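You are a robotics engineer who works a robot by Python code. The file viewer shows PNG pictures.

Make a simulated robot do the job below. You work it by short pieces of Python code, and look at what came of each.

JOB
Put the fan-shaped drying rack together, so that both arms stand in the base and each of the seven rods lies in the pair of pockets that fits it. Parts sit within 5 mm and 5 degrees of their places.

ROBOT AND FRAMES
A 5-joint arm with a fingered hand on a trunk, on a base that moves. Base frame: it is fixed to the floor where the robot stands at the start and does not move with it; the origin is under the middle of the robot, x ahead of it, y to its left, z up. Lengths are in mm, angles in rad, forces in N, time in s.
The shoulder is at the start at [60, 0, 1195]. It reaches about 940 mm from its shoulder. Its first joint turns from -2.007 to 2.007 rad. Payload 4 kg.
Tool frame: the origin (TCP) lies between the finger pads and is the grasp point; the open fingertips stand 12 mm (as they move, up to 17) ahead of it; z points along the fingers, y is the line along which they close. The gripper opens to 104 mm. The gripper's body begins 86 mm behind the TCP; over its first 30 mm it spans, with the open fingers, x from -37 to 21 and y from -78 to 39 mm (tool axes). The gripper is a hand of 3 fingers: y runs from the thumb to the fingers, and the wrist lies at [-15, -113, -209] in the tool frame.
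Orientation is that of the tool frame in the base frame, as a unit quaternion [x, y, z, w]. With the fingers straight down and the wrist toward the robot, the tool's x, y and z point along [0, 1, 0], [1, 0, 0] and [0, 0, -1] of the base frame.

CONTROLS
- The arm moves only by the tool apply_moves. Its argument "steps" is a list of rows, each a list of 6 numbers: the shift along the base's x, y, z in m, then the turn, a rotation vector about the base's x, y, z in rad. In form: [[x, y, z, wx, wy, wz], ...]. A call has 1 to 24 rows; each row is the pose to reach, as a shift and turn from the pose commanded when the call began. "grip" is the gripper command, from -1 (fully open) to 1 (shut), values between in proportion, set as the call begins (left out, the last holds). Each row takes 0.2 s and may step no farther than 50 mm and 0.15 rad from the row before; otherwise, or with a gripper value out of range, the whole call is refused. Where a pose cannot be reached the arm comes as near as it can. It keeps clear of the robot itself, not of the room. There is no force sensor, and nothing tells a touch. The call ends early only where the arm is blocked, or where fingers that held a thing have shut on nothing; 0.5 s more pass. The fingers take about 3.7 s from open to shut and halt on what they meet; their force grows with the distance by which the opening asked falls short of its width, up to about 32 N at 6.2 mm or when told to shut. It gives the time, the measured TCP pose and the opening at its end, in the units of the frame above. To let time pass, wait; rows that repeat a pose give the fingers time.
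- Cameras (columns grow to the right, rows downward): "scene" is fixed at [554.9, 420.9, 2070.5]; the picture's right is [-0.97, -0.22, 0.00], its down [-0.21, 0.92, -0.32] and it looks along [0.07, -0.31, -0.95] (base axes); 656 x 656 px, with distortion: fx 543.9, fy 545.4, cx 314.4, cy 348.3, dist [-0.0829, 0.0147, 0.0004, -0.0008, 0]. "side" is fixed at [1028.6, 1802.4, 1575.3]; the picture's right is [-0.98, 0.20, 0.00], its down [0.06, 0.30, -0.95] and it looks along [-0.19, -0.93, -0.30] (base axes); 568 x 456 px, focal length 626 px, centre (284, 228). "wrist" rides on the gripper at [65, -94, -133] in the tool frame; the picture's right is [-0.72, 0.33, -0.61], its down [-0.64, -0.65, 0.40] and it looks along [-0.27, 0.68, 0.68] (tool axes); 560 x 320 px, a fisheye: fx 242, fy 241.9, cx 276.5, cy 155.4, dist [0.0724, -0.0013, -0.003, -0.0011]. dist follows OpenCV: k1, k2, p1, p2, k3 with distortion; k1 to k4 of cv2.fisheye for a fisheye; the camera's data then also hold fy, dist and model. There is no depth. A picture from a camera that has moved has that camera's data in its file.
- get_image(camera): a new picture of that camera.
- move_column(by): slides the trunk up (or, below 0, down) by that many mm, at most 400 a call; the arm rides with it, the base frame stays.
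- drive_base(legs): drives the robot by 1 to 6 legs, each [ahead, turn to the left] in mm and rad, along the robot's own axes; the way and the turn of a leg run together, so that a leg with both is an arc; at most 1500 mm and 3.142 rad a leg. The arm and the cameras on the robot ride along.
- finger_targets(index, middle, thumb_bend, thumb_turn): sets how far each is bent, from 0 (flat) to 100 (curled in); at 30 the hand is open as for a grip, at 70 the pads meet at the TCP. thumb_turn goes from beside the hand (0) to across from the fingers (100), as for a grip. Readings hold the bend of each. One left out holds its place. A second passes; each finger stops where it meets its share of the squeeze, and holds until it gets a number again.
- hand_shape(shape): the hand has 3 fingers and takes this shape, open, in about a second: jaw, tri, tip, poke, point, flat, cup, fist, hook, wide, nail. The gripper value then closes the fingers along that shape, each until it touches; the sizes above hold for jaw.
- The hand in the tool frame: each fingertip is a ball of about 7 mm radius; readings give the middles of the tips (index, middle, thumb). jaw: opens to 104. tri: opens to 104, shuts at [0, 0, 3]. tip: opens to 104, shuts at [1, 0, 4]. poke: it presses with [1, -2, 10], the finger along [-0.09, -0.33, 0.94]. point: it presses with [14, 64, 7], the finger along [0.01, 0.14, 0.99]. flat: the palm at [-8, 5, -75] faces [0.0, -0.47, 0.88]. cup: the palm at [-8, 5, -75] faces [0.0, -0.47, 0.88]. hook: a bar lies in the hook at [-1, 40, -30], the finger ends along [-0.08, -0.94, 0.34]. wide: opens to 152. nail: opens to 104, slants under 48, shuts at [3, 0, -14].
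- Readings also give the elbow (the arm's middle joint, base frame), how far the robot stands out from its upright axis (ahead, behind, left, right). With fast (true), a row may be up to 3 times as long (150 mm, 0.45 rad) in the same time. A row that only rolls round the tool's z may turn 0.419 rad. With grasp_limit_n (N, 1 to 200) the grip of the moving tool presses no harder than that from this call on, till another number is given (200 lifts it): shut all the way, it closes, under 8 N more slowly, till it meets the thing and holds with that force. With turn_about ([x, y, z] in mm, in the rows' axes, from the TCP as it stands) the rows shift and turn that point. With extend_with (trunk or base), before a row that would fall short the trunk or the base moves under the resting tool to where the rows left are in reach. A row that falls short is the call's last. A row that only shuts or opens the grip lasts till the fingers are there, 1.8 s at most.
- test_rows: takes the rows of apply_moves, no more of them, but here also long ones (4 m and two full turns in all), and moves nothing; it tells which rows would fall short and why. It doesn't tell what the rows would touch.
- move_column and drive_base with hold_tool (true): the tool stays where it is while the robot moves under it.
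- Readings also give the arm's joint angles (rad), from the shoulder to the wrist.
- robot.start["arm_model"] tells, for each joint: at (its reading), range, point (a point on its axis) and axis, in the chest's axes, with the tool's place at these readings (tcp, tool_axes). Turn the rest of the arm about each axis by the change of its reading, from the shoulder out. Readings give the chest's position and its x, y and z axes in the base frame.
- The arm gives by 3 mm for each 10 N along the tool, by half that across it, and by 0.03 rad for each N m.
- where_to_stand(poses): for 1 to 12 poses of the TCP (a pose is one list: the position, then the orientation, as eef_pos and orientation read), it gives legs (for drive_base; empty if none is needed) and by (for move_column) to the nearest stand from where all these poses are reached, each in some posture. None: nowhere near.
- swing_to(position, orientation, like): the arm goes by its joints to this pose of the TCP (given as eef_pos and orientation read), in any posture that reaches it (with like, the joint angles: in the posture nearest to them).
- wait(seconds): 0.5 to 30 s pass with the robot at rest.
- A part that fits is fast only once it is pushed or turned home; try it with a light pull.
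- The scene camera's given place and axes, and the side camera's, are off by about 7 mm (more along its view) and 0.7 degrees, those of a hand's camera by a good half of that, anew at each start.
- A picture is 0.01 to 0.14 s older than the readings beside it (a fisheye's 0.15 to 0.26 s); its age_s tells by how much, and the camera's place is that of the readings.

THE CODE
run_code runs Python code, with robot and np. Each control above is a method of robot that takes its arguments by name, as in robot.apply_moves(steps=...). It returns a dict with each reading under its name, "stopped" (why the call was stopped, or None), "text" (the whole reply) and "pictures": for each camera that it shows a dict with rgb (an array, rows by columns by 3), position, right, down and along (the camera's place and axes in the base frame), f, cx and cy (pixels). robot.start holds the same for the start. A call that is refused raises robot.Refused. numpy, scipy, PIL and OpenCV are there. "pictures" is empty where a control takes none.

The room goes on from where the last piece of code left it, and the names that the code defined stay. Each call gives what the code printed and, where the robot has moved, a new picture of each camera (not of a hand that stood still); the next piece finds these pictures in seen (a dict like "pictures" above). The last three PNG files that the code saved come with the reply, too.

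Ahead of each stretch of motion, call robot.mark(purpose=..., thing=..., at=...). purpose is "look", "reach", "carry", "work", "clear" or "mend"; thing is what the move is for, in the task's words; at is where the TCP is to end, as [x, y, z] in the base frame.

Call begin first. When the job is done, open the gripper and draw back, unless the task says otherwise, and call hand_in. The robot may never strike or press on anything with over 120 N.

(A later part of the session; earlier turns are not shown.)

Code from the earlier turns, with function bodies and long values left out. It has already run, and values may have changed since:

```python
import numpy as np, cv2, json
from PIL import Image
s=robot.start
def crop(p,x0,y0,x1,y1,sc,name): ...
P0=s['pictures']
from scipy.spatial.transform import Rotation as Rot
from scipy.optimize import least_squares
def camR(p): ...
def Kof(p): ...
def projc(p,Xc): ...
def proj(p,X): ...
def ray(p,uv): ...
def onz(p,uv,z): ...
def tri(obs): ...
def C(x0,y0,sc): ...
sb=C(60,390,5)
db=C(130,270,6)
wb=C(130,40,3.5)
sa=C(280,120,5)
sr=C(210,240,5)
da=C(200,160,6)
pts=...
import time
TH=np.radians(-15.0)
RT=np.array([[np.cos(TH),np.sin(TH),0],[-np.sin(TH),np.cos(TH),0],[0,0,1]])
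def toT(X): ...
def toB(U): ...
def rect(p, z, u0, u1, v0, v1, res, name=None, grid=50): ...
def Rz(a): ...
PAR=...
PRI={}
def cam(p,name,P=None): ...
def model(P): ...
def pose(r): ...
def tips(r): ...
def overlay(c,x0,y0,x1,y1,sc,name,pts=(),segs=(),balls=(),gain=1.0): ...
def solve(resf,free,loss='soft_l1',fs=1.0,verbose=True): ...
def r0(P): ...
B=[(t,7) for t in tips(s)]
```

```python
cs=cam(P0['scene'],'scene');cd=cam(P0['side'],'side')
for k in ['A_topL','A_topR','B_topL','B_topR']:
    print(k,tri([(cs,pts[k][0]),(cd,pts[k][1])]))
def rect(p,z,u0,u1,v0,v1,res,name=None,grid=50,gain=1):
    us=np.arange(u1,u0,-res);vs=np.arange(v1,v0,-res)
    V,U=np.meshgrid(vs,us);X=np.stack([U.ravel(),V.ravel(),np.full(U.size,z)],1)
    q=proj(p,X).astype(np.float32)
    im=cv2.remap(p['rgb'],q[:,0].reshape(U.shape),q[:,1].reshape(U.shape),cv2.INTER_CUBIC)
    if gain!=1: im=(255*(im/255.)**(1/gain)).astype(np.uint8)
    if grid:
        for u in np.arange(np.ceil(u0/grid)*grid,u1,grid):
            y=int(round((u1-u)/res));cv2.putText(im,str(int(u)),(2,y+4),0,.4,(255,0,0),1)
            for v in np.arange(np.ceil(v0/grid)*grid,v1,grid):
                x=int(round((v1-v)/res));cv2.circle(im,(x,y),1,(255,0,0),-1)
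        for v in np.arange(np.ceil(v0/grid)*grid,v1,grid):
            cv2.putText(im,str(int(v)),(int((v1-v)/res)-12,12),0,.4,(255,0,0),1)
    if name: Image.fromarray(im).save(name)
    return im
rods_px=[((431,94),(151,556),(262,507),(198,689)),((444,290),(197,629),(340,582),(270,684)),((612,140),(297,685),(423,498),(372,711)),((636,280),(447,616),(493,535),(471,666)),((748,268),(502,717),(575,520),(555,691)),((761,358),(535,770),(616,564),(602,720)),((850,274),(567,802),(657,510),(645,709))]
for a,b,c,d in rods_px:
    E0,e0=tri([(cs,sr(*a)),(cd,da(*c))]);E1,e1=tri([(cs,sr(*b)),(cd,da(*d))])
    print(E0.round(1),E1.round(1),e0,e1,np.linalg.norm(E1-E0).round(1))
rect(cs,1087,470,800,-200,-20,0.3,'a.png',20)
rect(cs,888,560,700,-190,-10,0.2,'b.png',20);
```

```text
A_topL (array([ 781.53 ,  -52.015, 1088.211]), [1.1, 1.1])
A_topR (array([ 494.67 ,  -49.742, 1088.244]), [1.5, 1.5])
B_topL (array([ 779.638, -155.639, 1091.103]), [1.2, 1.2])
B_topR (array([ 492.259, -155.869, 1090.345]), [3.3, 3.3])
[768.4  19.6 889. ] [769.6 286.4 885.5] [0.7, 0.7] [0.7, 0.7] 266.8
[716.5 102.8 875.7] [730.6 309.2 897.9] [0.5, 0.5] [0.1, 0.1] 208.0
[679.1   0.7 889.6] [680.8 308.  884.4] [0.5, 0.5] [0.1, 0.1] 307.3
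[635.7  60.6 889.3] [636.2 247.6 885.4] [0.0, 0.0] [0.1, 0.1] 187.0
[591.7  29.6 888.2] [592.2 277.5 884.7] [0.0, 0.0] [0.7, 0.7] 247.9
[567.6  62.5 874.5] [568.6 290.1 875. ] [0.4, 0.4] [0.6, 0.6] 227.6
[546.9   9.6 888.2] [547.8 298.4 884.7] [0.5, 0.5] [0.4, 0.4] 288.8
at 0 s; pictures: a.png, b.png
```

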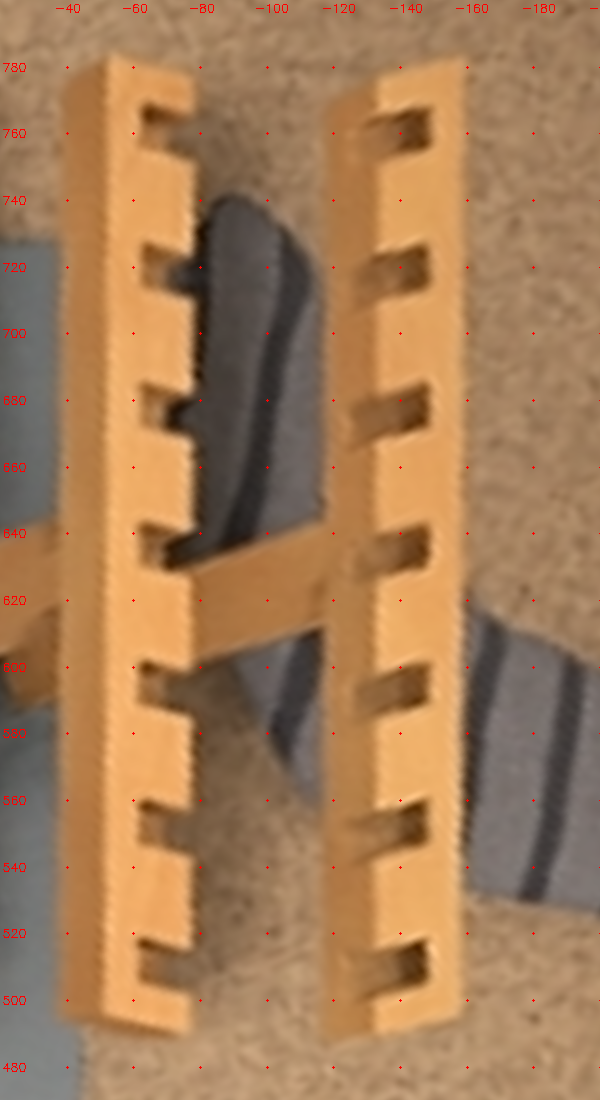

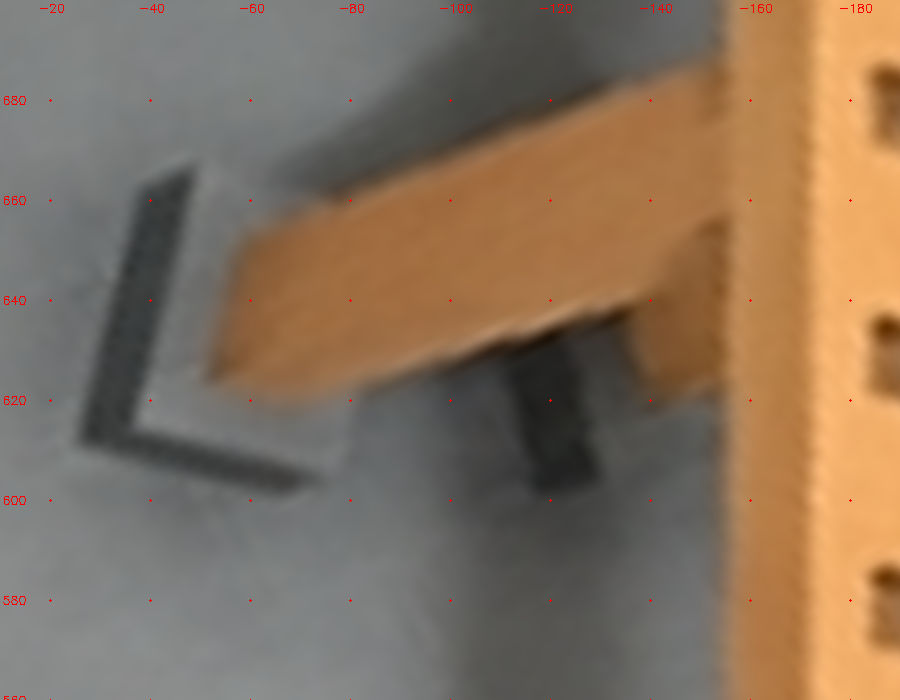

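```python
from scipy.ndimage import map_coordinates
from scipy.spatial import cKDTree
PAR.update(hW=15,hL=9,tz=862,pW=14,pL=8,H=222,cW=140,cL=13.5,ct=24,co=0,sl=.25,kW=7,kp=40,ke=2,kd=14,
  gu0=450,gv1=838,gyaw=0,gu1=1030,oW=27,oL=21,oz=888)
def setT(n,pos,yaw,rx=0,ry=0):
    for k,v in zip(('u','v','z','rx','ry','yaw'),list(pos)+[rx,ry,yaw]): PAR[n+k]=float(v)
setT('A0',[636,-64,865],np.radians(-14));setT('B0',[636,-145,865],np.radians(14))
for n in 'AB':
    for k in('u','v','yaw'): PAR['o'+n+k]=PAR[n+'0'+k]
def Tpose(P,n): return np.array([P[n+'u'],P[n+'v'],P[n+'z']]),Rot.from_rotvec([P[n+'rx'],P[n+'ry'],0]).as_matrix()@Rz(P[n+'yaw'])
SG=np.array([[1,-1],[1,1],[-1,1],[-1,-1]],float)
def prism(o,R,poly,z0,z1):
    return o+np.r_[np.c_[poly,np.full(4,z1)],np.c_[poly,np.full(4,z0)]]@R.T
E12=[(0,1),(1,2),(2,3),(3,0),(4,5),(5,6),(6,7),(7,4),(0,4),(1,5),(2,6),(3,7)]
FACES=[(0,1,2),(4,6,5),(0,4,1),(1,5,2),(2,6,3),(3,7,0)]
def tmodel(P,o,R,sg,S,E,tag):
    V=prism(o,R,SG*[P['pW'],P['pL']],0,P['H']-P['ct']);S.append(V);E+=[(V[a],V[b],tag+'post') for a,b in E12[8:]]+[(V[a],V[b],tag+'tip') for a,b in E12[4:8]]
    pl=SG*[P['cW'],P['cL']];pl[:,1]+=sg*(P['sl']*pl[:,0]+P['co'])
    V=prism(o,R,pl,P['H']-P['ct'],P['H']);S.append(V)
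    inner=(3,0) if sg>0 else (1,2)
    E+=[(V[a],V[b],tag+'bar') for a,b in E12 if (a,b)!=inner]
    vi=lambda u:sg*(P['sl']*u+P['co']-P['cL'])
    L=[(-P['cW'],vi(-P['cW']))]
    for k in range(-3,4):
        u=k*P['kp'];ve=sg*(P['sl']*u+P['ke']);w=P['kW']
        L+=[(u-w,vi(u-w)),(u-w,ve),(u+w,ve),(u+w,vi(u+w))]
    L.append((P['cW'],vi(P['cW'])));L=o+np.c_[L,np.full(len(L),P['H'])]@R.T
    E+=[(L[i],L[i+1],tag+'pock') for i in range(len(L)-1)]
def world(P,v):
    S=[];E=[]
    o=np.array([P['bu'],P['bv'],0]);R=Rz(P['byaw'])
    if 'base' in v:
        n=v['base'];o=np.array([P[n+'u'],P[n+'v'],0]);R=Rz(P[n+'yaw'])
    def add(V,es,tag,solid=True):
        if solid:S.append(V)
        E.extend([(V[a],V[b],tag) for a,b in es])
    add(prism(o,R,SG*[P['bW'],P['bL']],P['tz'],P['bz']),E12,'board')
    add(prism(o,R,SG*[P['gW'],P['gL']],P['bz'],P['bz']+P['gdz']),E12[:4],'grey',False)
    for sg in(-1,1):
        add(prism(o,R,SG*[P['sW'],P['sL']]+[0,sg*P['sv']],P['bz'],P['sz']),E12,'sock')
        add(prism(o,R,SG*[P['hW'],P['hL']]+[0,sg*P['sv']],P['bz'],P['sz']),E12[:4],'hole',False)
    add(prism(np.array([P['mu'],P['mv'],0]),Rz(P['myaw']),SG*[P['mW'],P['mL']],P['tz'],P['mz']),E12[:4],'mat',False)
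    V=prism(np.zeros(3),Rz(P['gyaw']),np.array([[P['gu1'],-500],[P['gu1'],P['gv1']],[P['gu0'],P['gv1']],[P['gu0'],-500]]),P['tz']-30,P['tz'])
    add(V,E12[1:3],'table')
    for n in 'AB':
        add(prism(np.array([P['o'+n+'u'],P['o'+n+'v'],0]),Rz(P['o'+n+'yaw']),SG*[P['oW'],P['oL']],P['mz']-1e-3,P['oz']),E12,'holder')
    for n in v['T']:
        o,R=Tpose(P,n)
        if n[1]=='h': p,Rt=pose(v['r']);R0=v['R0'];o=p+Rt@R0.T@o;R=Rt@R0.T@R
        tmodel(P,o,R,1 if n[0]=='A' else -1,S,E,n[0])
    return S,E
def rodedges(P,v,c):
    E=[]
    for n in v.get('rods',()):
        A,B=rodends(P,n,v);d=(B-A)/np.linalg.norm(B-A);w=A-c['position'];w-=d*(w@d);w/=np.linalg.norm(w);e=np.cross(d,w)*P['rr']
        E+=[(A+e,B+e,n),(A-e,B-e,n)]
    return E
def rodends(P,n,v=None):
    m=np.array([P[n+'u'],P[n+'v'],P[n+'z']]);d=np.array([P[n+'a'],1,P[n+'b']]);d/=np.linalg.norm(d)
    if n[2:3]=='h': p,Rt=pose(v['r']);R0=v['R0'];m=p+Rt@R0.T@m;d=Rt@R0.T@d
    L=P['rL0']+20*int(n[1]);return m-d*L/2,m+d*L/2
PAR.update(rr=6,rL0=190)
for (a,b,c,d),i in zip(rods_px,[4,1,6,0,3,2,5]):
    E0,e0=tri([(cs,sr(*a)),(cd,da(*c))]);E1,e1=tri([(cs,sr(*b)),(cd,da(*d))]);m=(E0+E1)/2;d=E1-E0
    PAR.update({f'r{i}u':m[0],f'r{i}v':m[1],f'r{i}z':m[2],f'r{i}a':d[0]/d[1],f'r{i}b':d[2]/d[1] if i==1 else 0})
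def hidden(X,o,S):
    hid=np.zeros(len(X),bool);D=o-X
    for V in S:
        cen=V.mean(0);t0=np.zeros(len(X));t1=np.ones(len(X))
        for a,b,c in FACES:
            n=np.cross(V[b]-V[a],V[c]-V[a]);n/=np.linalg.norm(n)
            if n@(cen-V[a])>0:n=-n
            num=-((X-V[a])@n+0.15);den=D@n;t=num/np.where(abs(den)<1e-9,1e-9,den)
            t1=np.where(den>0,np.minimum(t1,t),t1);t0=np.where(den<=0,np.maximum(t0,t),t0)
        hid|=t0<t1
    return hid
def hidballs(X,o,Bs):
    hid=np.zeros(len(X),bool);D=X-o;L=np.linalg.norm(D,axis=1);D=D/L[:,None]
    for c,r in Bs:
        t=np.clip(D@(c-o),0,L);hid|=np.linalg.norm(o+D*t[:,None]-c,axis=1)<r
    return hid
def robotballs(r,name):
    p,R=pose(r);B=[];ft=np.array(r['fingertips'])
    def cap(a,b,r0,r1,n=8):
        for t in np.linspace(0,1,n):B.append((a+(b-a)*t,r0+(r1-r0)*t))
    W=lambda x:p+R@np.array(x,float)
    for t,k,b in zip(ft,([14,0,-35],[-14,0,-35],[0,0,-35]),([14,30,-85],[-14,30,-85],[0,-40,-75])):
        k=np.array(k,float);k[1]=t[1]*.55+np.sign(b[1])*27
        cap(W(t),W(k),12,15);cap(W(k),W(b),15,18)
    cap(W([0,-40,-70]),W([0,-40,-110]),24,27);cap(W([-5,20,-90]),W([-10,-60,-150]),34,38)
    if name!='wrist':
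        w=W([-15,-113,-209]);cap(W([-10,-60,-150]),w,45,55);cap(W([0,-80,-160]),W([65,-94,-133]),20,28)
        e=toT(r['elbow']);cap(w,e,55,75,14)
        ch=toT(r['chest position']);ax=toT(r['chest axes']);cap(e,ch+60*ax[0],75,80,12);cap(ch-[0,0,150],ch-[0,0,150],250,250,1)
    return B
def measure(v,rng=2.5,thr=5,step=2.5):
    c=cam(v['p'],v['n']);S,E=world(PAR,v);nE=len(E);E=E+rodedges(PAR,v,c);o=c['position']
    im=c['rgb'].astype(float);Hh,Ww=im.shape[:2]
    ii=[];tt=[]
    for i,(A,B,tag) in enumerate(E):
        q=proj(c,np.linspace(A,B,8));L=np.linalg.norm(np.diff(q,axis=0),axis=1).sum()
        if not(4<L<3000):continue
        n=int(np.clip((L-3)/step,1,60));t=(1.5+(np.arange(n)+.5)/n*(L-3))/L;ii+=[i]*n;tt+=list(t)
    ii=np.array(ii);tt=np.array(tt);A=np.array([e[0] for e in E])[ii];B=np.array([e[1] for e in E])[ii];tags=np.array([e[2] for e in E])[ii]
    X=A+(B-A)*tt[:,None];q=proj(c,X);d=proj(c,X+(B-A)*1e-3)-q;d/=np.linalg.norm(d,axis=1)[:,None];nr=d[:,::-1]*[1,-1]
    ok=(q[:,0]>5)&(q[:,0]<Ww-6)&(q[:,1]>5)&(q[:,1]<Hh-6)&((X-o)@c['along']>0)&~hidden(X,o,S)&~hidballs(X,o,robotballs(v['r'],v['n']))
    if v['n']=='wrist': ok&=np.hypot(q[:,0]-c['cx'],q[:,1]-c['cy'])<272
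    for n in v.get('rods',()):
        a,b=rodends(PAR,n,v);ok&=~(hidballs(X,o,[(x,7) for x in np.linspace(a,b,60)])&(tags!=n))
    for x0,y0,x1,y1 in v.get('mask',()): ok&=~((q[:,0]>x0)&(q[:,0]<x1)&(q[:,1]>y0)&(q[:,1]<y1))
    idx=np.where(ok)[0]
    if len(idx):
        for a,b in cKDTree(q[idx]).query_pairs(3.2):
            a=idx[a];b=idx[b]
            if ii[a]!=ii[b] and abs(d[a]@d[b])>.9 and abs((q[a]-q[b])@nr[a])<2.6: ok[a]=ok[b]=False
    ok&=~np.isin(tags,v.get('skip',()))
    out=[];ss=np.arange(-rng-1,rng+1.01,.25)
    for j in np.where(ok)[0]:
        g=q[j]+ss[:,None,None]*nr[j]+np.array([-1,0,1])[None,:,None]*d[j]
        pr=np.stack([map_coordinates(im[...,k],[g[...,1],g[...,0]],order=1).mean(1) for k in range(3)],1)
        G=np.linalg.norm(pr[6:]-pr[:-6],axis=1)/1.5/1.73;sc=ss[3:-3];k=int(np.argmax(G*np.exp(-(sc/(1.5*rng))**2)))
        while 0<k<len(G)-1 and max(G[k-1],G[k+1])>G[k]: k+=1 if G[k+1]>G[k-1] else -1
        if k==0 or k==len(G)-1 or G[k]<thr:continue
        w=np.maximum(G-.6*G[k],0)*(abs(sc-sc[k])<1.3);s0=(w*sc).sum()/w.sum()
        out.append((ii[j],tt[j],*(q[j]+s0*nr[j]),*nr[j],min(1,G[k]/20)))
    v['m']=np.array(out).reshape(-1,7);v['tags']=[E[int(i)][2] for i in v['m'][:,0]]
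    cnt=np.bincount(v['m'][:,0].astype(int),minlength=1);v['m'][:,6]/=np.sqrt(1+cnt[v['m'][:,0].astype(int)]/8)
    return len(out)
def vres(P,v,raw=False):
    c=cam(v['p'],v['n'],P);S,E=world(P,v);E=E+rodedges(P,v,c);m=v['m'];ii=m[:,0].astype(int)
    A=np.array([e[0] for e in E])[ii];B=np.array([e[1] for e in E])[ii]
    r=((proj(c,A+(B-A)*m[:,1:2])-m[:,2:4])*m[:,4:6]).sum(1)
    return r if raw else r*m[:,6]/0.2
def show(v,box,sc,name,gain=1,dots=True,lines=True):
    c=cam(v['p'],v['n']);S,E=world(PAR,v);E=E+rodedges(PAR,v,c);segs=[]
    if lines:
      for A,B,t in E:
        X=np.linspace(A,B,21);h=hidden((X[1:]+X[:-1])/2,c['position'],S)|((X[1:]-c['position'])@c['along']<0)
        segs+=[(X[i],X[i+1]) for i in range(20) if not h[i]]
    a=overlay(c,*box,sc,None,segs=segs,balls=[(t,7) for t in tips(v['r'])],gain=gain)
    if dots and 'm' in v:
        for x,y in v['m'][:,2:4]: cv2.circle(a,(int(((x-box[0]+.5)*sc-.5)*16),int(((y-box[1]+.5)*sc-.5)*16)),24,(255,0,255),-1,cv2.LINE_AA,4)
    Image.fromarray(a).save(name)
RODS=[f'r{i}' for i in range(7)]
VIEWS=[dict(n=n,p=P0[n],r=s,T=['A0','B0'],rods=RODS) for n in('scene','side','wrist')]
CAMK=[c+str(i) for c in('scene','side','wrist') for i in range(6)]
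BASEK='bu bv byaw bW bL bz tz gW gL gdz sv sW sL sz hW hL mu mv myaw mW mL mz gu0 gv1 gyaw'.split()
TK='pW pL H cW cL ct co sl kW kp ke oW oL oz oAu oAv oAyaw oBu oBv oByaw'.split()
TP=lambda n,ks=('u','v','z','rx','ry','yaw'):[n+k for k in ks]
RK=[f'r{i}{k}' for i in range(7) for k in 'uza']+['r1b','rr']
for k in BASEK+TK+TP('A0')+TP('B0')+RK:
    PRI[k]=(PAR[k],0.05 if (k.endswith('yaw') or k in('sl',) or (k[0]=='r' and k[-1] in'ab')) else 0.004 if k[-2:] in('rx','ry') else 20 if abs(PAR[k])>50 else 3)
PRI['gdz']=(.5,.5)
FREE=CAMK+BASEK+TK+TP('A0',('u','v','yaw'))+TP('B0',('u','v','yaw'))+RK
t0=time.time()
for it in range(2):
    print([measure(v,2.5 if it==0 else 1.5) for v in VIEWS])
    solve(lambda P:np.concatenate([vres(P,v) for v in VIEWS]),FREE,verbose=it==1)
print(time.time()-t0)
show(VIEWS[0],(210,130,460,440),4,'a.png');show(VIEWS[1],(130,160,360,400),5,'b.png');show(VIEWS[0],(60,390,270,610),5,'c.png')
```

```text
[1553, 618, 295]
[1591, 658, 295]
rms 0.6 2636 scene0=4.34(3.4) scene1=-6.12(3.6) scene2=1.64(5.4) scene3=0.004641(0.0017) scene4=0.01009(0.0017) scene5=-0.0007468(0.0028) side0=-0.31(4.7) side1=-0.7373(3.3) side2=-2.62(8.4) side3=-0.001674(0.00079) side4=-0.004298(0.0028) side5=0.0006554(0.0013) wrist0=-0.02937(2.6) wrist1=-0.4396(2.8) wrist2=4.19(3.9) wrist3=-0.002373(0.0025) wrist4=0.01161(0.0026) wrist5=-0.003115(0.0022) bu=753.92(3.1) bv=643.42(3.4) byaw=-0.001496(0.003) bW=108.64(0.59) bL=179.45(0.94) bz=880.67(3.4) tz=856.22(3.5) gW=98.31(0.52) gL=95.43(0.51) gdz=2.70(0.22) sv=125.46(0.66) sW=26.97(0.17) sL=21.03(0.15) sz=927.26(3.3) hW=15.18(0.18) hL=9.24(0.14) mu=634.47(3.5) mv=78.74(4) myaw=-0.003199(0.0031) mW=161.19(0.85) mL=251.70(1.4) mz=864.80(3.5) gu0=457.11(3.5) gv1=844.17(3.5) gyaw=-0.001386(0.003) pW=15.44(0.27) pL=8.68(0.5) H=222.12(3.2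) cW=139.27(0.96) cL=13.14(0.12) ct=23.13(0.33) co=-0.0629(0.51) sl=0.2348(0.018) kW=6.42(0.1) kp=40.41(0.27) ke=2.84(0.52) oW=26.83(0.34) oL=21.15(0.47) oz=888.94(3.5) oAu=634.31(3.7) oAv=-58.43(4.5) oAyaw=-0.241(0.013) oBu=634.07(3.9) oBv=-138.67(4.9) oByaw=0.239(0.036) A0u=634.99(3.7) A0v=-60.00(4.5) A0yaw=-0.2345(0.017) B0u=634.49(3.8) B0v=-140.44(4.8) B0yaw=0.2275(0.017) r0u=634.60(3.4) r0z=889.15(3.4) r0a=0.004758(0.0037) r1u=722.17(3.4) r1z=887.53(3.4) r1a=0.06634(0.0062) r2u=567.99(3.3) r2z=868.44(7.1) r2a=0.005507(0.0036) r3u=590.49(3.3) r3z=889.04(3.4) r3a=0.004437(0.0034) r4u=767.01(3.6) r4z=888.00(3.5) r4a=0.004638(0.0033) r5u=546.58(3.3) r5z=889.01(3.5) r5a=0.005767(0.0033) r6u=678.44(3.4) r6z=888.95(3.4) r6a=0.00434(0.0032) r1b=0.1224(0.015) rr=5.25(0.049)
7.671905279159546
at 0 s; pictures: a.png, b.png, c.png
```

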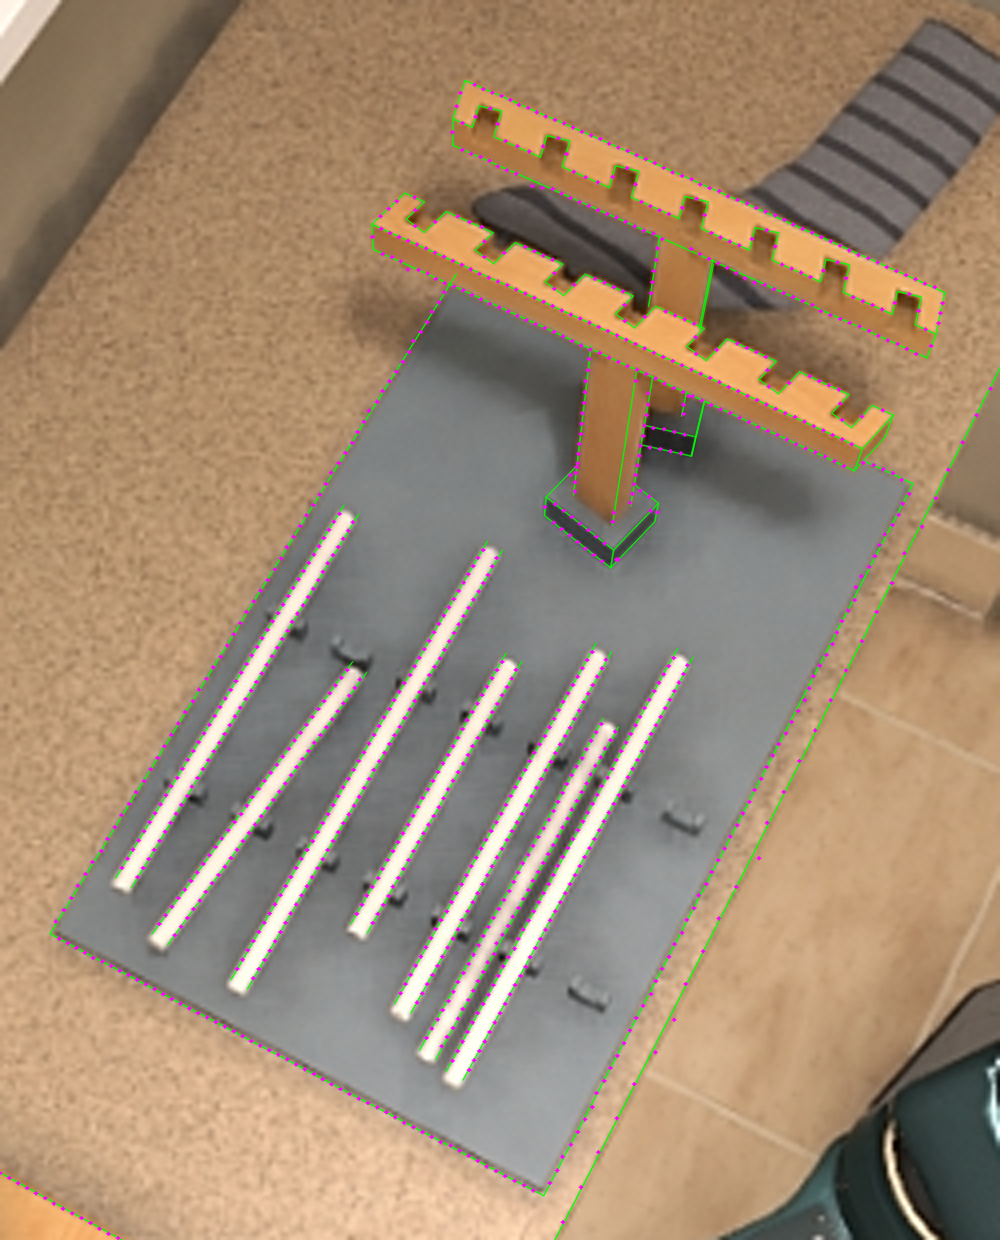

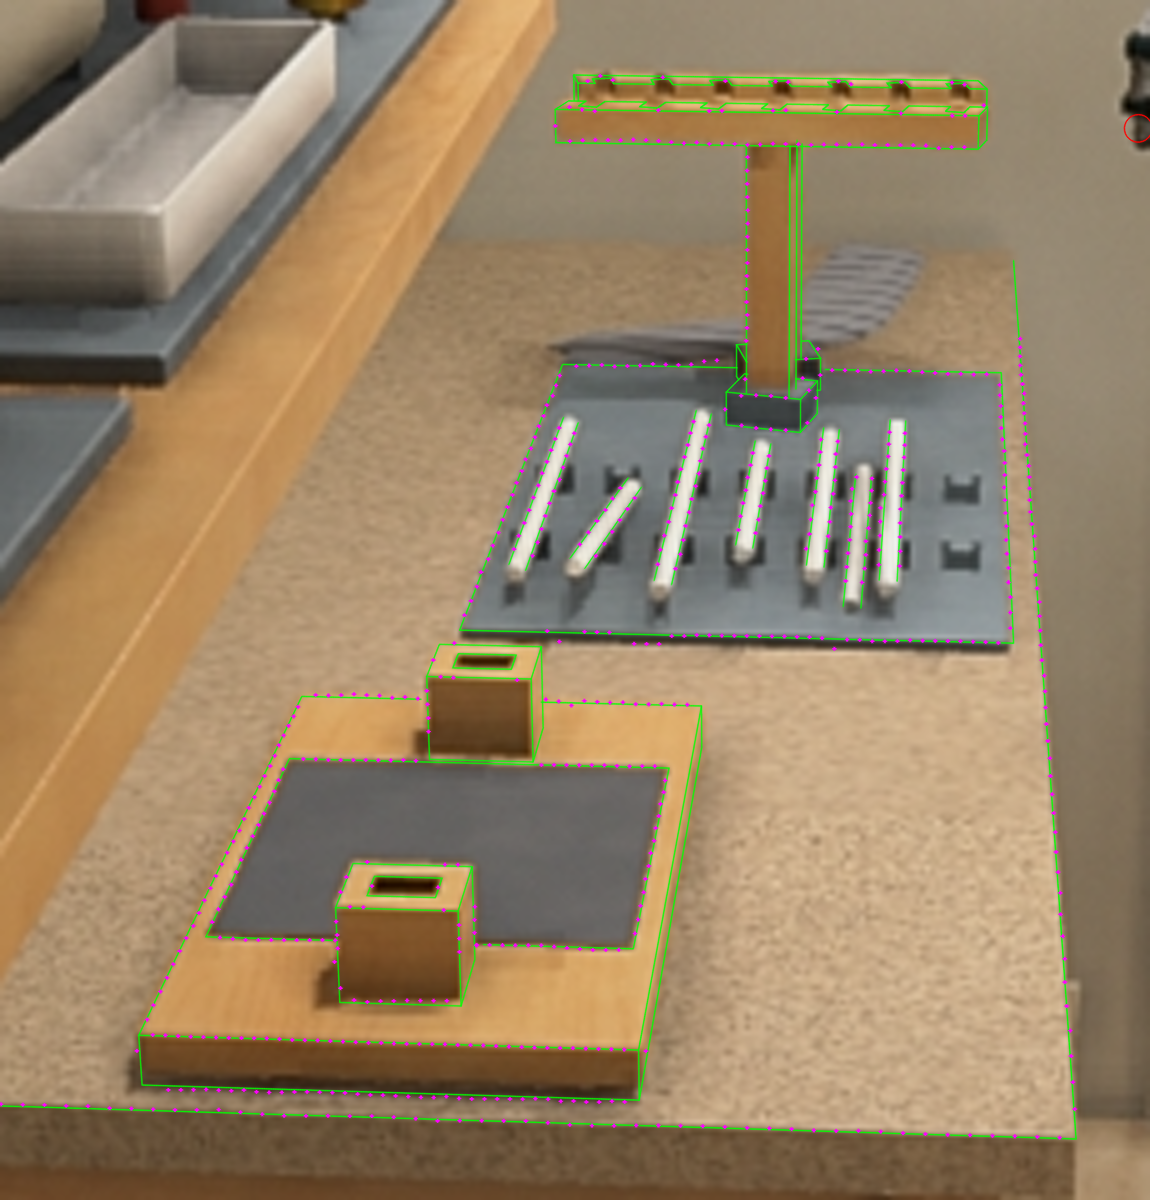

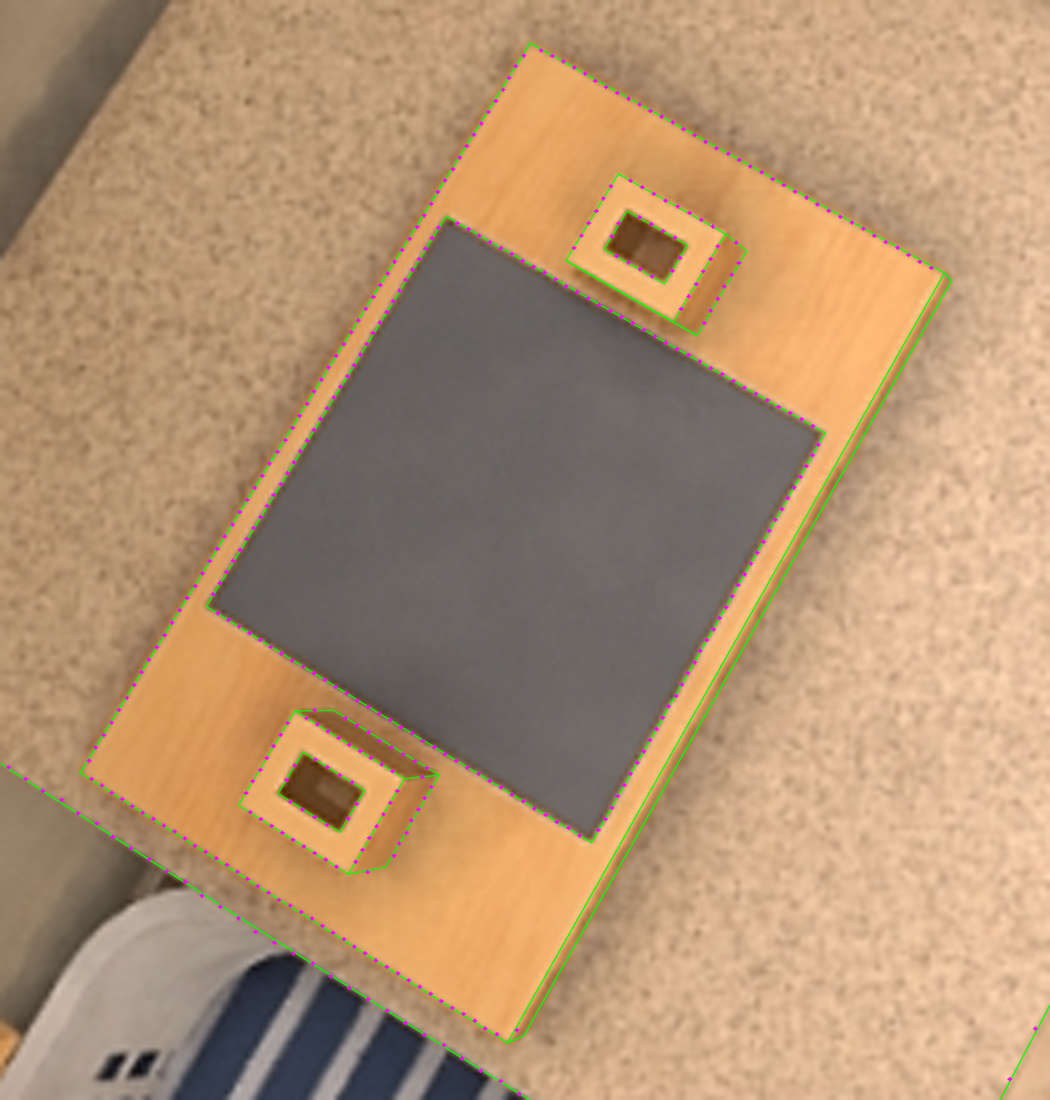

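```python
cs=cam(P0['scene'],'scene');cd=cam(P0['side'],'side');cw=cam(P0['wrist'],'wrist')
rect(cw,0,-700,1100,0,2400,2.2,'a.png',200)
def onplane(c,uv,ax,val):
    d=ray(c,uv);o=c['position'];return o+d*((val-o[ax])/d[:,ax])[:,None]
# shelf edge: intersect planes
def lineint(c1,a1,b1,c2,uv):
    d=ray(c1,[a1,b1]);n=np.cross(*d);r=ray(c2,uv);o=c2['position'];return o+r*(((c1['position']-o)@n)/(r@n))[:,None]
print('white shelf',lineint(cs,(312,0),(0,438),cd,[(234,76),(178,104)]))
print('wood shelf corner',tri([(cs,(57,596)),(cd,(241,155))]))
print('leg',onplane(cd,[(330,410),(307,410)],1,815))
AM=s['arm_model'];JI=[0,1,3,5,6]
AT=np.array(AM['at'])[JI];AX=np.array(AM['axis'])[JI];AX/=np.linalg.norm(AX,axis=1)[:,None];PT=np.array(AM['point'])[JI];RG=np.array(AM['range'])[JI]
U_,_,V_=np.linalg.svd(np.array(AM['tool_axes']).T);RA=U_@V_
def fk(q,ch=None,full=False):
    R=np.eye(3);t=np.zeros(3);J=[]
    for i in range(5):
        J.append(R@PT[i]+t)
        Ri=Rot.from_rotvec(AX[i]*(q[i]-AT[i])).as_matrix();t=t+R@(PT[i]-Ri@PT[i]);R=R@Ri
    p=R@np.array(AM['tcp'])+t;R=R@RA;J=np.array(J)
    if ch is not None: p=ch[0]+ch[1]@p;R=ch[1]@R;J=ch[0]+J@ch[1].T
    return (p,R,J) if full else (p,R)
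def chest(r):
    U_,_,V_=np.linalg.svd(toT(r['chest axes']).T);return toT(r['chest position']),U_@V_
def qof(r): return np.array(r['joint angles'])[JI]
def rv(R): return Rot.from_matrix(R).as_rotvec()
def ik(p,R,ch,q0,W=(300,300,300)):
    f=lambda q:(lambda a:np.r_[a[0]-p,rv(a[1]@R.T)*W])(fk(q,ch))
    r=least_squares(f,np.clip(q0,RG[:,0]+1e-3,RG[:,1]-1e-3),bounds=(RG[:,0],RG[:,1]));a=fk(r.x,ch);return r.x,np.r_[a[0]-p,rv(a[1]@R.T)]
print(fk(qof(s),chest(s)),pose(s));print('roll axis in tool',RA.T@AX[4],RA.T@(PT[4]-AM['tcp']),RA.T@(PT[3]-AM['tcp']))
def Rside(yaw,t):
    z=np.array([np.cos(t),0,-np.sin(t)]);y=np.array([0,-1.,0]);return Rz(yaw)@np.c_[np.cross(y,z),y,z]
def standv(p,R,us):
    w=p+R@(RA.T@(PT[3]-AM['tcp']));a=R@(RA.T@AX[4]);return w[1]-(w[0]-us)*a[1]/a[0]+60
for nm,p,yaw in(('A',[635,-60,975],-.24),('B',[635,-140,975],.24),('s2',[754,769,990],0),('s1',[754,518,990],0)):
    R=Rside(yaw,np.radians(12));v=standv(np.array(p),R,120);ch=(np.array([120,v,1195.]),Rz(-np.pi/2))
    print(nm,v,*ik(np.array(p),R,ch,[-.7,1,1.5,-1,1.5]))
```

```text
white shelf [[ 823.981 -265.512 1419.232]
 [ 815.276  706.338 1429.314]]
wood shelf corner (array([ 678.403,  779.432, 1338.503]), [1.4, 1.4])
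leg [[487.007 815.    780.663]
 [537.47  815.    778.804]]
(array([ 374.438,  408.296, 1203.213]), array([[-0.759,  0.651, -0.001],
       [ 0.651,  0.759,  0.001],
       [ 0.001, -0.   , -1.   ]])) (array([ 374.654,  409.211, 1202.4  ]), array([[-0.757,  0.653,  0.   ],
       [ 0.653,  0.757,  0.   ],
       [ 0.   ,  0.   , -1.   ]]))
roll axis in tool [-0.     0.602  0.799] [ -15.077  -71.39  -153.315] [ -15.134 -113.523 -209.216]
A 585.1758867938267 [-0.674  1.188  1.408 -0.858  1.443] [-0.013 -0.01  -0.     0.    -0.     0.   ]
B 107.45357873688664 [-1.154  0.957  2.25  -1.469  1.443] [-0.005 -0.01  -0.     0.    -0.     0.   ]
s2 1270.8751455447314 [-0.914  1.138  1.464 -0.864  1.443] [-0.007 -0.01  -0.     0.    -0.     0.   ]
s1 1019.8751455447313 [-0.914  1.138  1.464 -0.864  1.443] [-0.007 -0.01  -0.     0.    -0.     0.   ]
at 0 s; pictures: a.png
```

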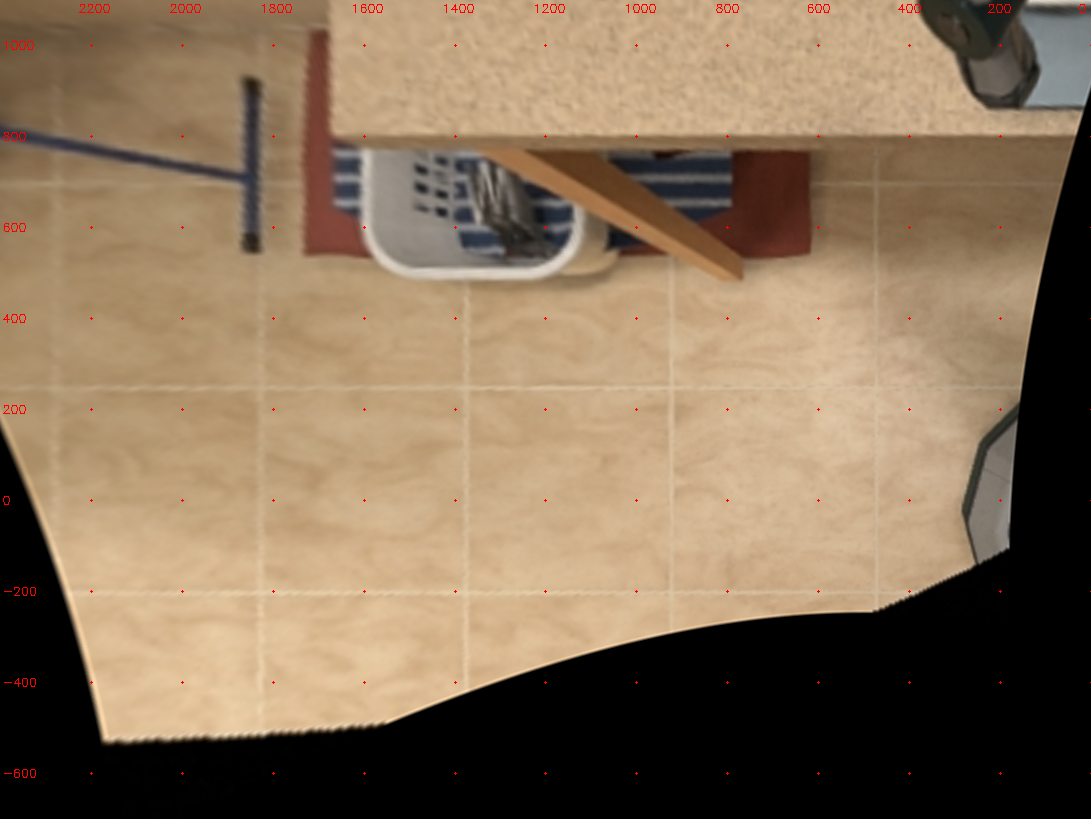

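```python
from scipy.optimize import minimize
def simlegs(b,legs,n=15):
    out=[np.array(b,float)]
    for a,t in legs:
        u,v,h=out[-1]
        for f in np.linspace(0,1,n+1)[1:]:
            c=a*f*np.sinc(t*f/2/np.pi);out.append(np.array([u+c*np.cos(h+t*f/2),v+c*np.sin(h+t*f/2),h+t*f]))
    return np.array(out)
def basepose(r):
    o,R=chest(r);return np.array([o[0],o[1],np.arctan2(R[1,0],R[0,0])])
b0=basepose(s);goal=np.array([110,standv(np.array([635,-60,975]),Rside(-.243,np.radians(12)),110),-np.pi/2]);print(b0,goal)
def handpath(T): return T[:,:2]+np.c_[np.cos(T[:,2])*530-np.sin(T[:,2])*335,np.sin(T[:,2])*530+np.cos(T[:,2])*335]
for x0 in([200,-1.2,-700,-.6],[60,-1.2,-300,-1.1,-400,.5]):
    sc=np.tile([300,1],len(x0)//2)
    S_=lambda x:simlegs(b0,(x*sc).reshape(-1,2))
    r=minimize(lambda x:np.sqrt((x.reshape(-1,2)**2).sum(1)).sum(),np.array(x0)/sc,constraints=[dict(type='eq',fun=lambda x:(S_(x)[-1]-goal)/[300,300,1]),dict(type='ineq',fun=lambda x:(handpath(S_(x))[:,1]+450)/300)],method='SLSQP')
    T=S_(r.x);print(r.success,r.fun,(r.x*sc).reshape(-1,2),T.min(0),T.max(0),handpath(T).min(0),handpath(T).max(0))
print('wall',onz(cs,[(480,298),(560,330)],0),onplane(cs,[(315,74),(494,151)],2,860))
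crop(P0['wrist'],380,0,560,160,6,'a.png')
```

```text
[ 0.561 -0.16   0.262] [110.    601.518  -1.571]
True 4.324366990030746 [[ 334.576   -1.367]
 [-755.201   -0.465]] [   0.561 -126.714   -1.571] [282.588 601.518   0.262] [ 425.797 -450.   ] [849.373 460.599]
True 3.827245511569858 [[ 175.195   -0.973]
 [-202.314   -0.942]
 [-459.335    0.083]] [  0.561 -37.712  -1.654] [164.678 601.518   0.262] [ 380.796 -413.26 ] [784.82  460.599]
wall [[ 259.97  -565.707    0.   ]
 [ -89.322 -591.645    0.   ]] [[1013.766 -536.92   860.   ]
 [ 458.349 -527.951  860.   ]]
at 0 s; pictures: a.png
```

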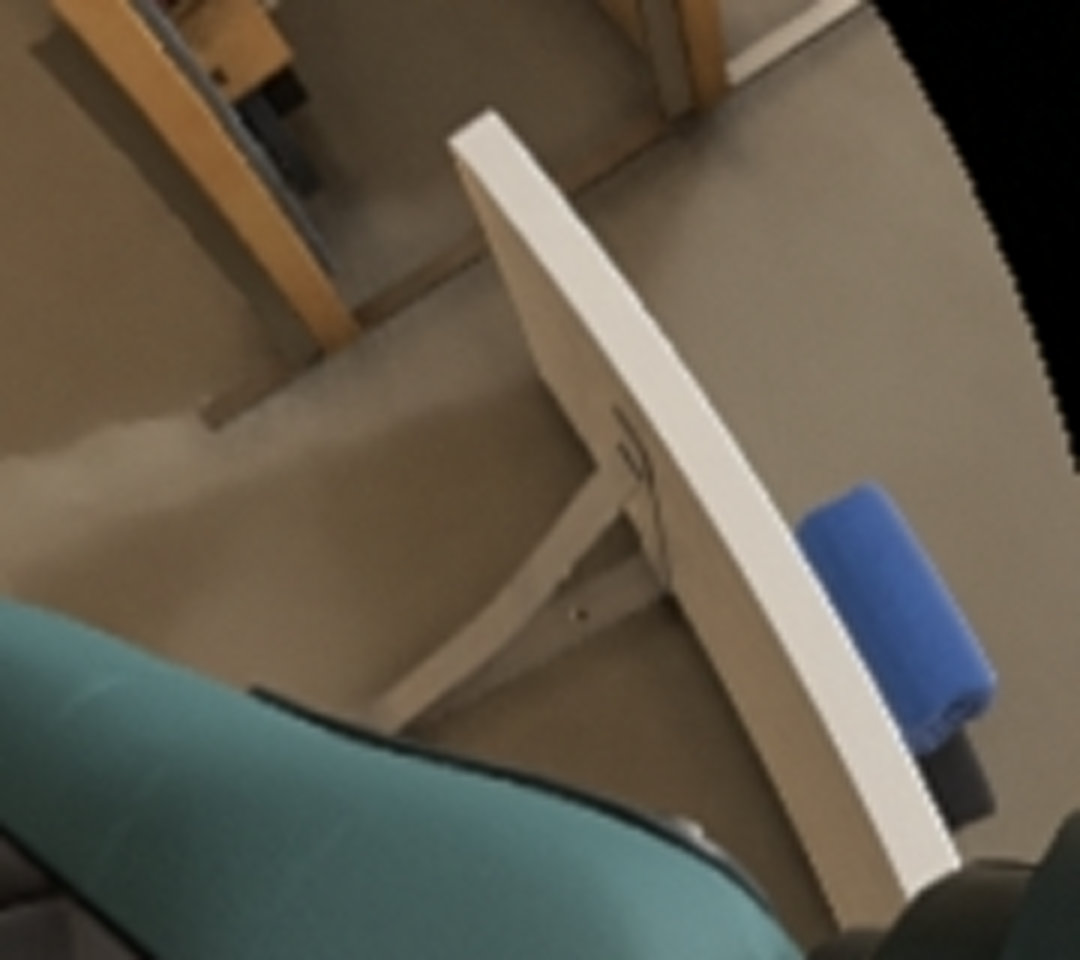

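```python
LAST=s;LOG=[]
def rep(r):
    global LAST;LAST=r;LOG.append({k:v for k,v in r.items() if k!='pictures'});p,R=pose(r)
    print('t',r['time'],'stop',r['stopped'],'tcp',p.round(1),'w',r['width'],'base',basepose(r),'z',r['chest position'][2],'q',qof(r))
    return r
def snap(names=('scene','side','wrist'),**kw):
    out=[]
    for n in names:
        r=robot.get_image(camera=n);rr_=r if 'eef_pos' in r else LAST
        out.append(dict(n=n,p=r['pictures'][n],r={k:v for k,v in rr_.items() if k!='pictures'},**kw))
    return out
def mark(purpose,thing,p): robot.mark(purpose=purpose,thing=thing,at=[float(x) for x in toB(p).round(0)])
def tcp_after(b):
    p,R=pose(LAST);c=basepose(LAST);return np.r_[b[:2],0]+Rz(b[2]-c[2])@(p-np.r_[c[:2],0])
mark('reach','first arm',[635,-60,975])
r=rep(robot.drive_base(legs=[[175,-0.973],[-202,-0.942]]))
print(simlegs(b0,[[175,-0.973],[-202,-0.942]])[-1])
V1=snap(T=['A0','B0'],rods=RODS)
print(r['text']);print(V1[0]['r'].keys())
```

```text
t 5.7 stop None tcp [ 350.2 -350.4 1201.8] w 103.5 base [ 91.251 140.091  -1.654] z 1193.8 q [-0.602  0.051  1.967  0.478  0.002]
[ 90.774 142.471  -1.653]
time: 5.7
eef_pos: [247.6, -429.1, 1201.8]
orientation: [0.992, 0.128, 0.0, -0.001]
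width: 103.5
shape: jaw
bend: [30.0, 30.0, 30.0, 97.0]
fingertips: [[5.2, 58.4, 2.0], [-11.2, 58.7, 3.3], [-0.7, -59.0, 1.4]]
joint angles: [-0.602, 0.051, 0.0, 1.967, 0.0, 0.478, 0.002]
elbow: [117.3, 0.7, 1530.2]
trunk travel left (down, up): [-708.0, 282.0]
robot x, y, heading: [123.7, 110.4, -1.92]
stands out: [541.0, 286.0, 347.0, 326.0]
chest position: [124.4, 111.7, 1193.8]
chest axes: [[-0.3379, -0.9412, -0.0001], [0.9412, -0.3379, -0.0002], [0.0002, -0.0002, 1.0]]
dict_keys(['stopped', 'text', 'time', 'eef_pos', 'orientation', 'width', 'shape', 'bend', 'fingertips', 'joint angles', 'elbow', 'trunk travel left (down, up)', 'robot x, y, heading', 'stands out', 'chest position', 'chest axes'])
at 6 s; pictures: scene, wrist, side
```

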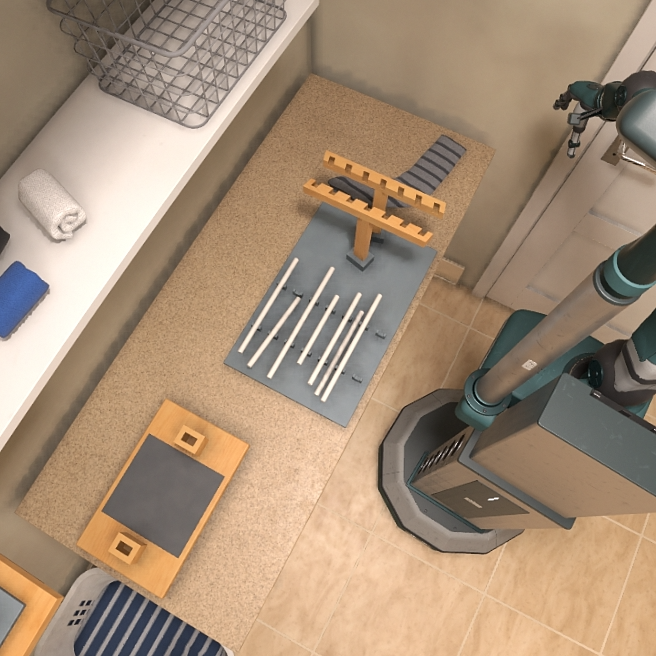

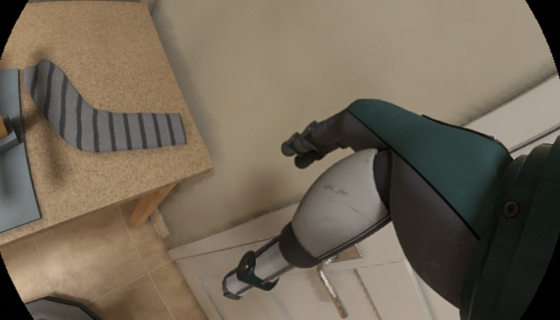

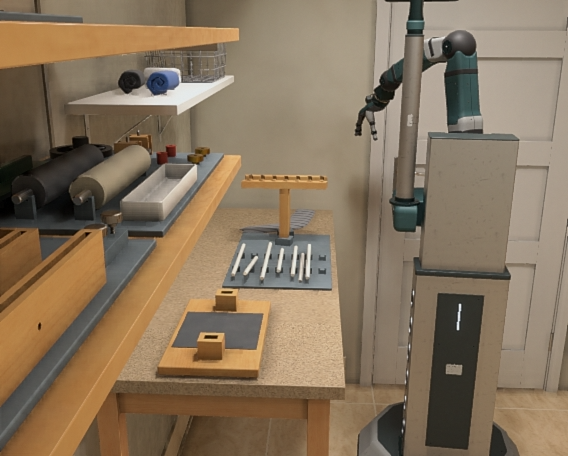

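```python
def legto(v,h=-np.pi/2):
    b=basepose(LAST);t=h-b[2];c=(v-b[1])/np.sin(b[2]+t/2);return [float(c/np.sinc(t/2/np.pi)),float(t)]
lg=legto(601);print(lg,simlegs(basepose(LAST),[lg])[-1])
r=rep(robot.drive_base(legs=[lg]))
V2=snap(T=['A0','B0'],rods=RODS)
show(V2[2],(0,0,400,320),3,'a.png',dots=False)
show(V2[0],(400,200,600,400),5,'b.png',dots=False)
show(V1[0],(540,70,630,170),10,'c.png',dots=False,gain=1.4)
```

```text
[-461.4370816396282, 0.08287931265331827] [110.362 601.     -1.571]
t 8.6 stop None tcp [ 409.1  133.  1202.9] w 103.6 base [110.284 599.159  -1.569] z 1194.5 q [-0.602  0.051  1.967  0.478  0.002]
at 9 s; pictures: scene, wrist, side, a.png, b.png, c.png
```

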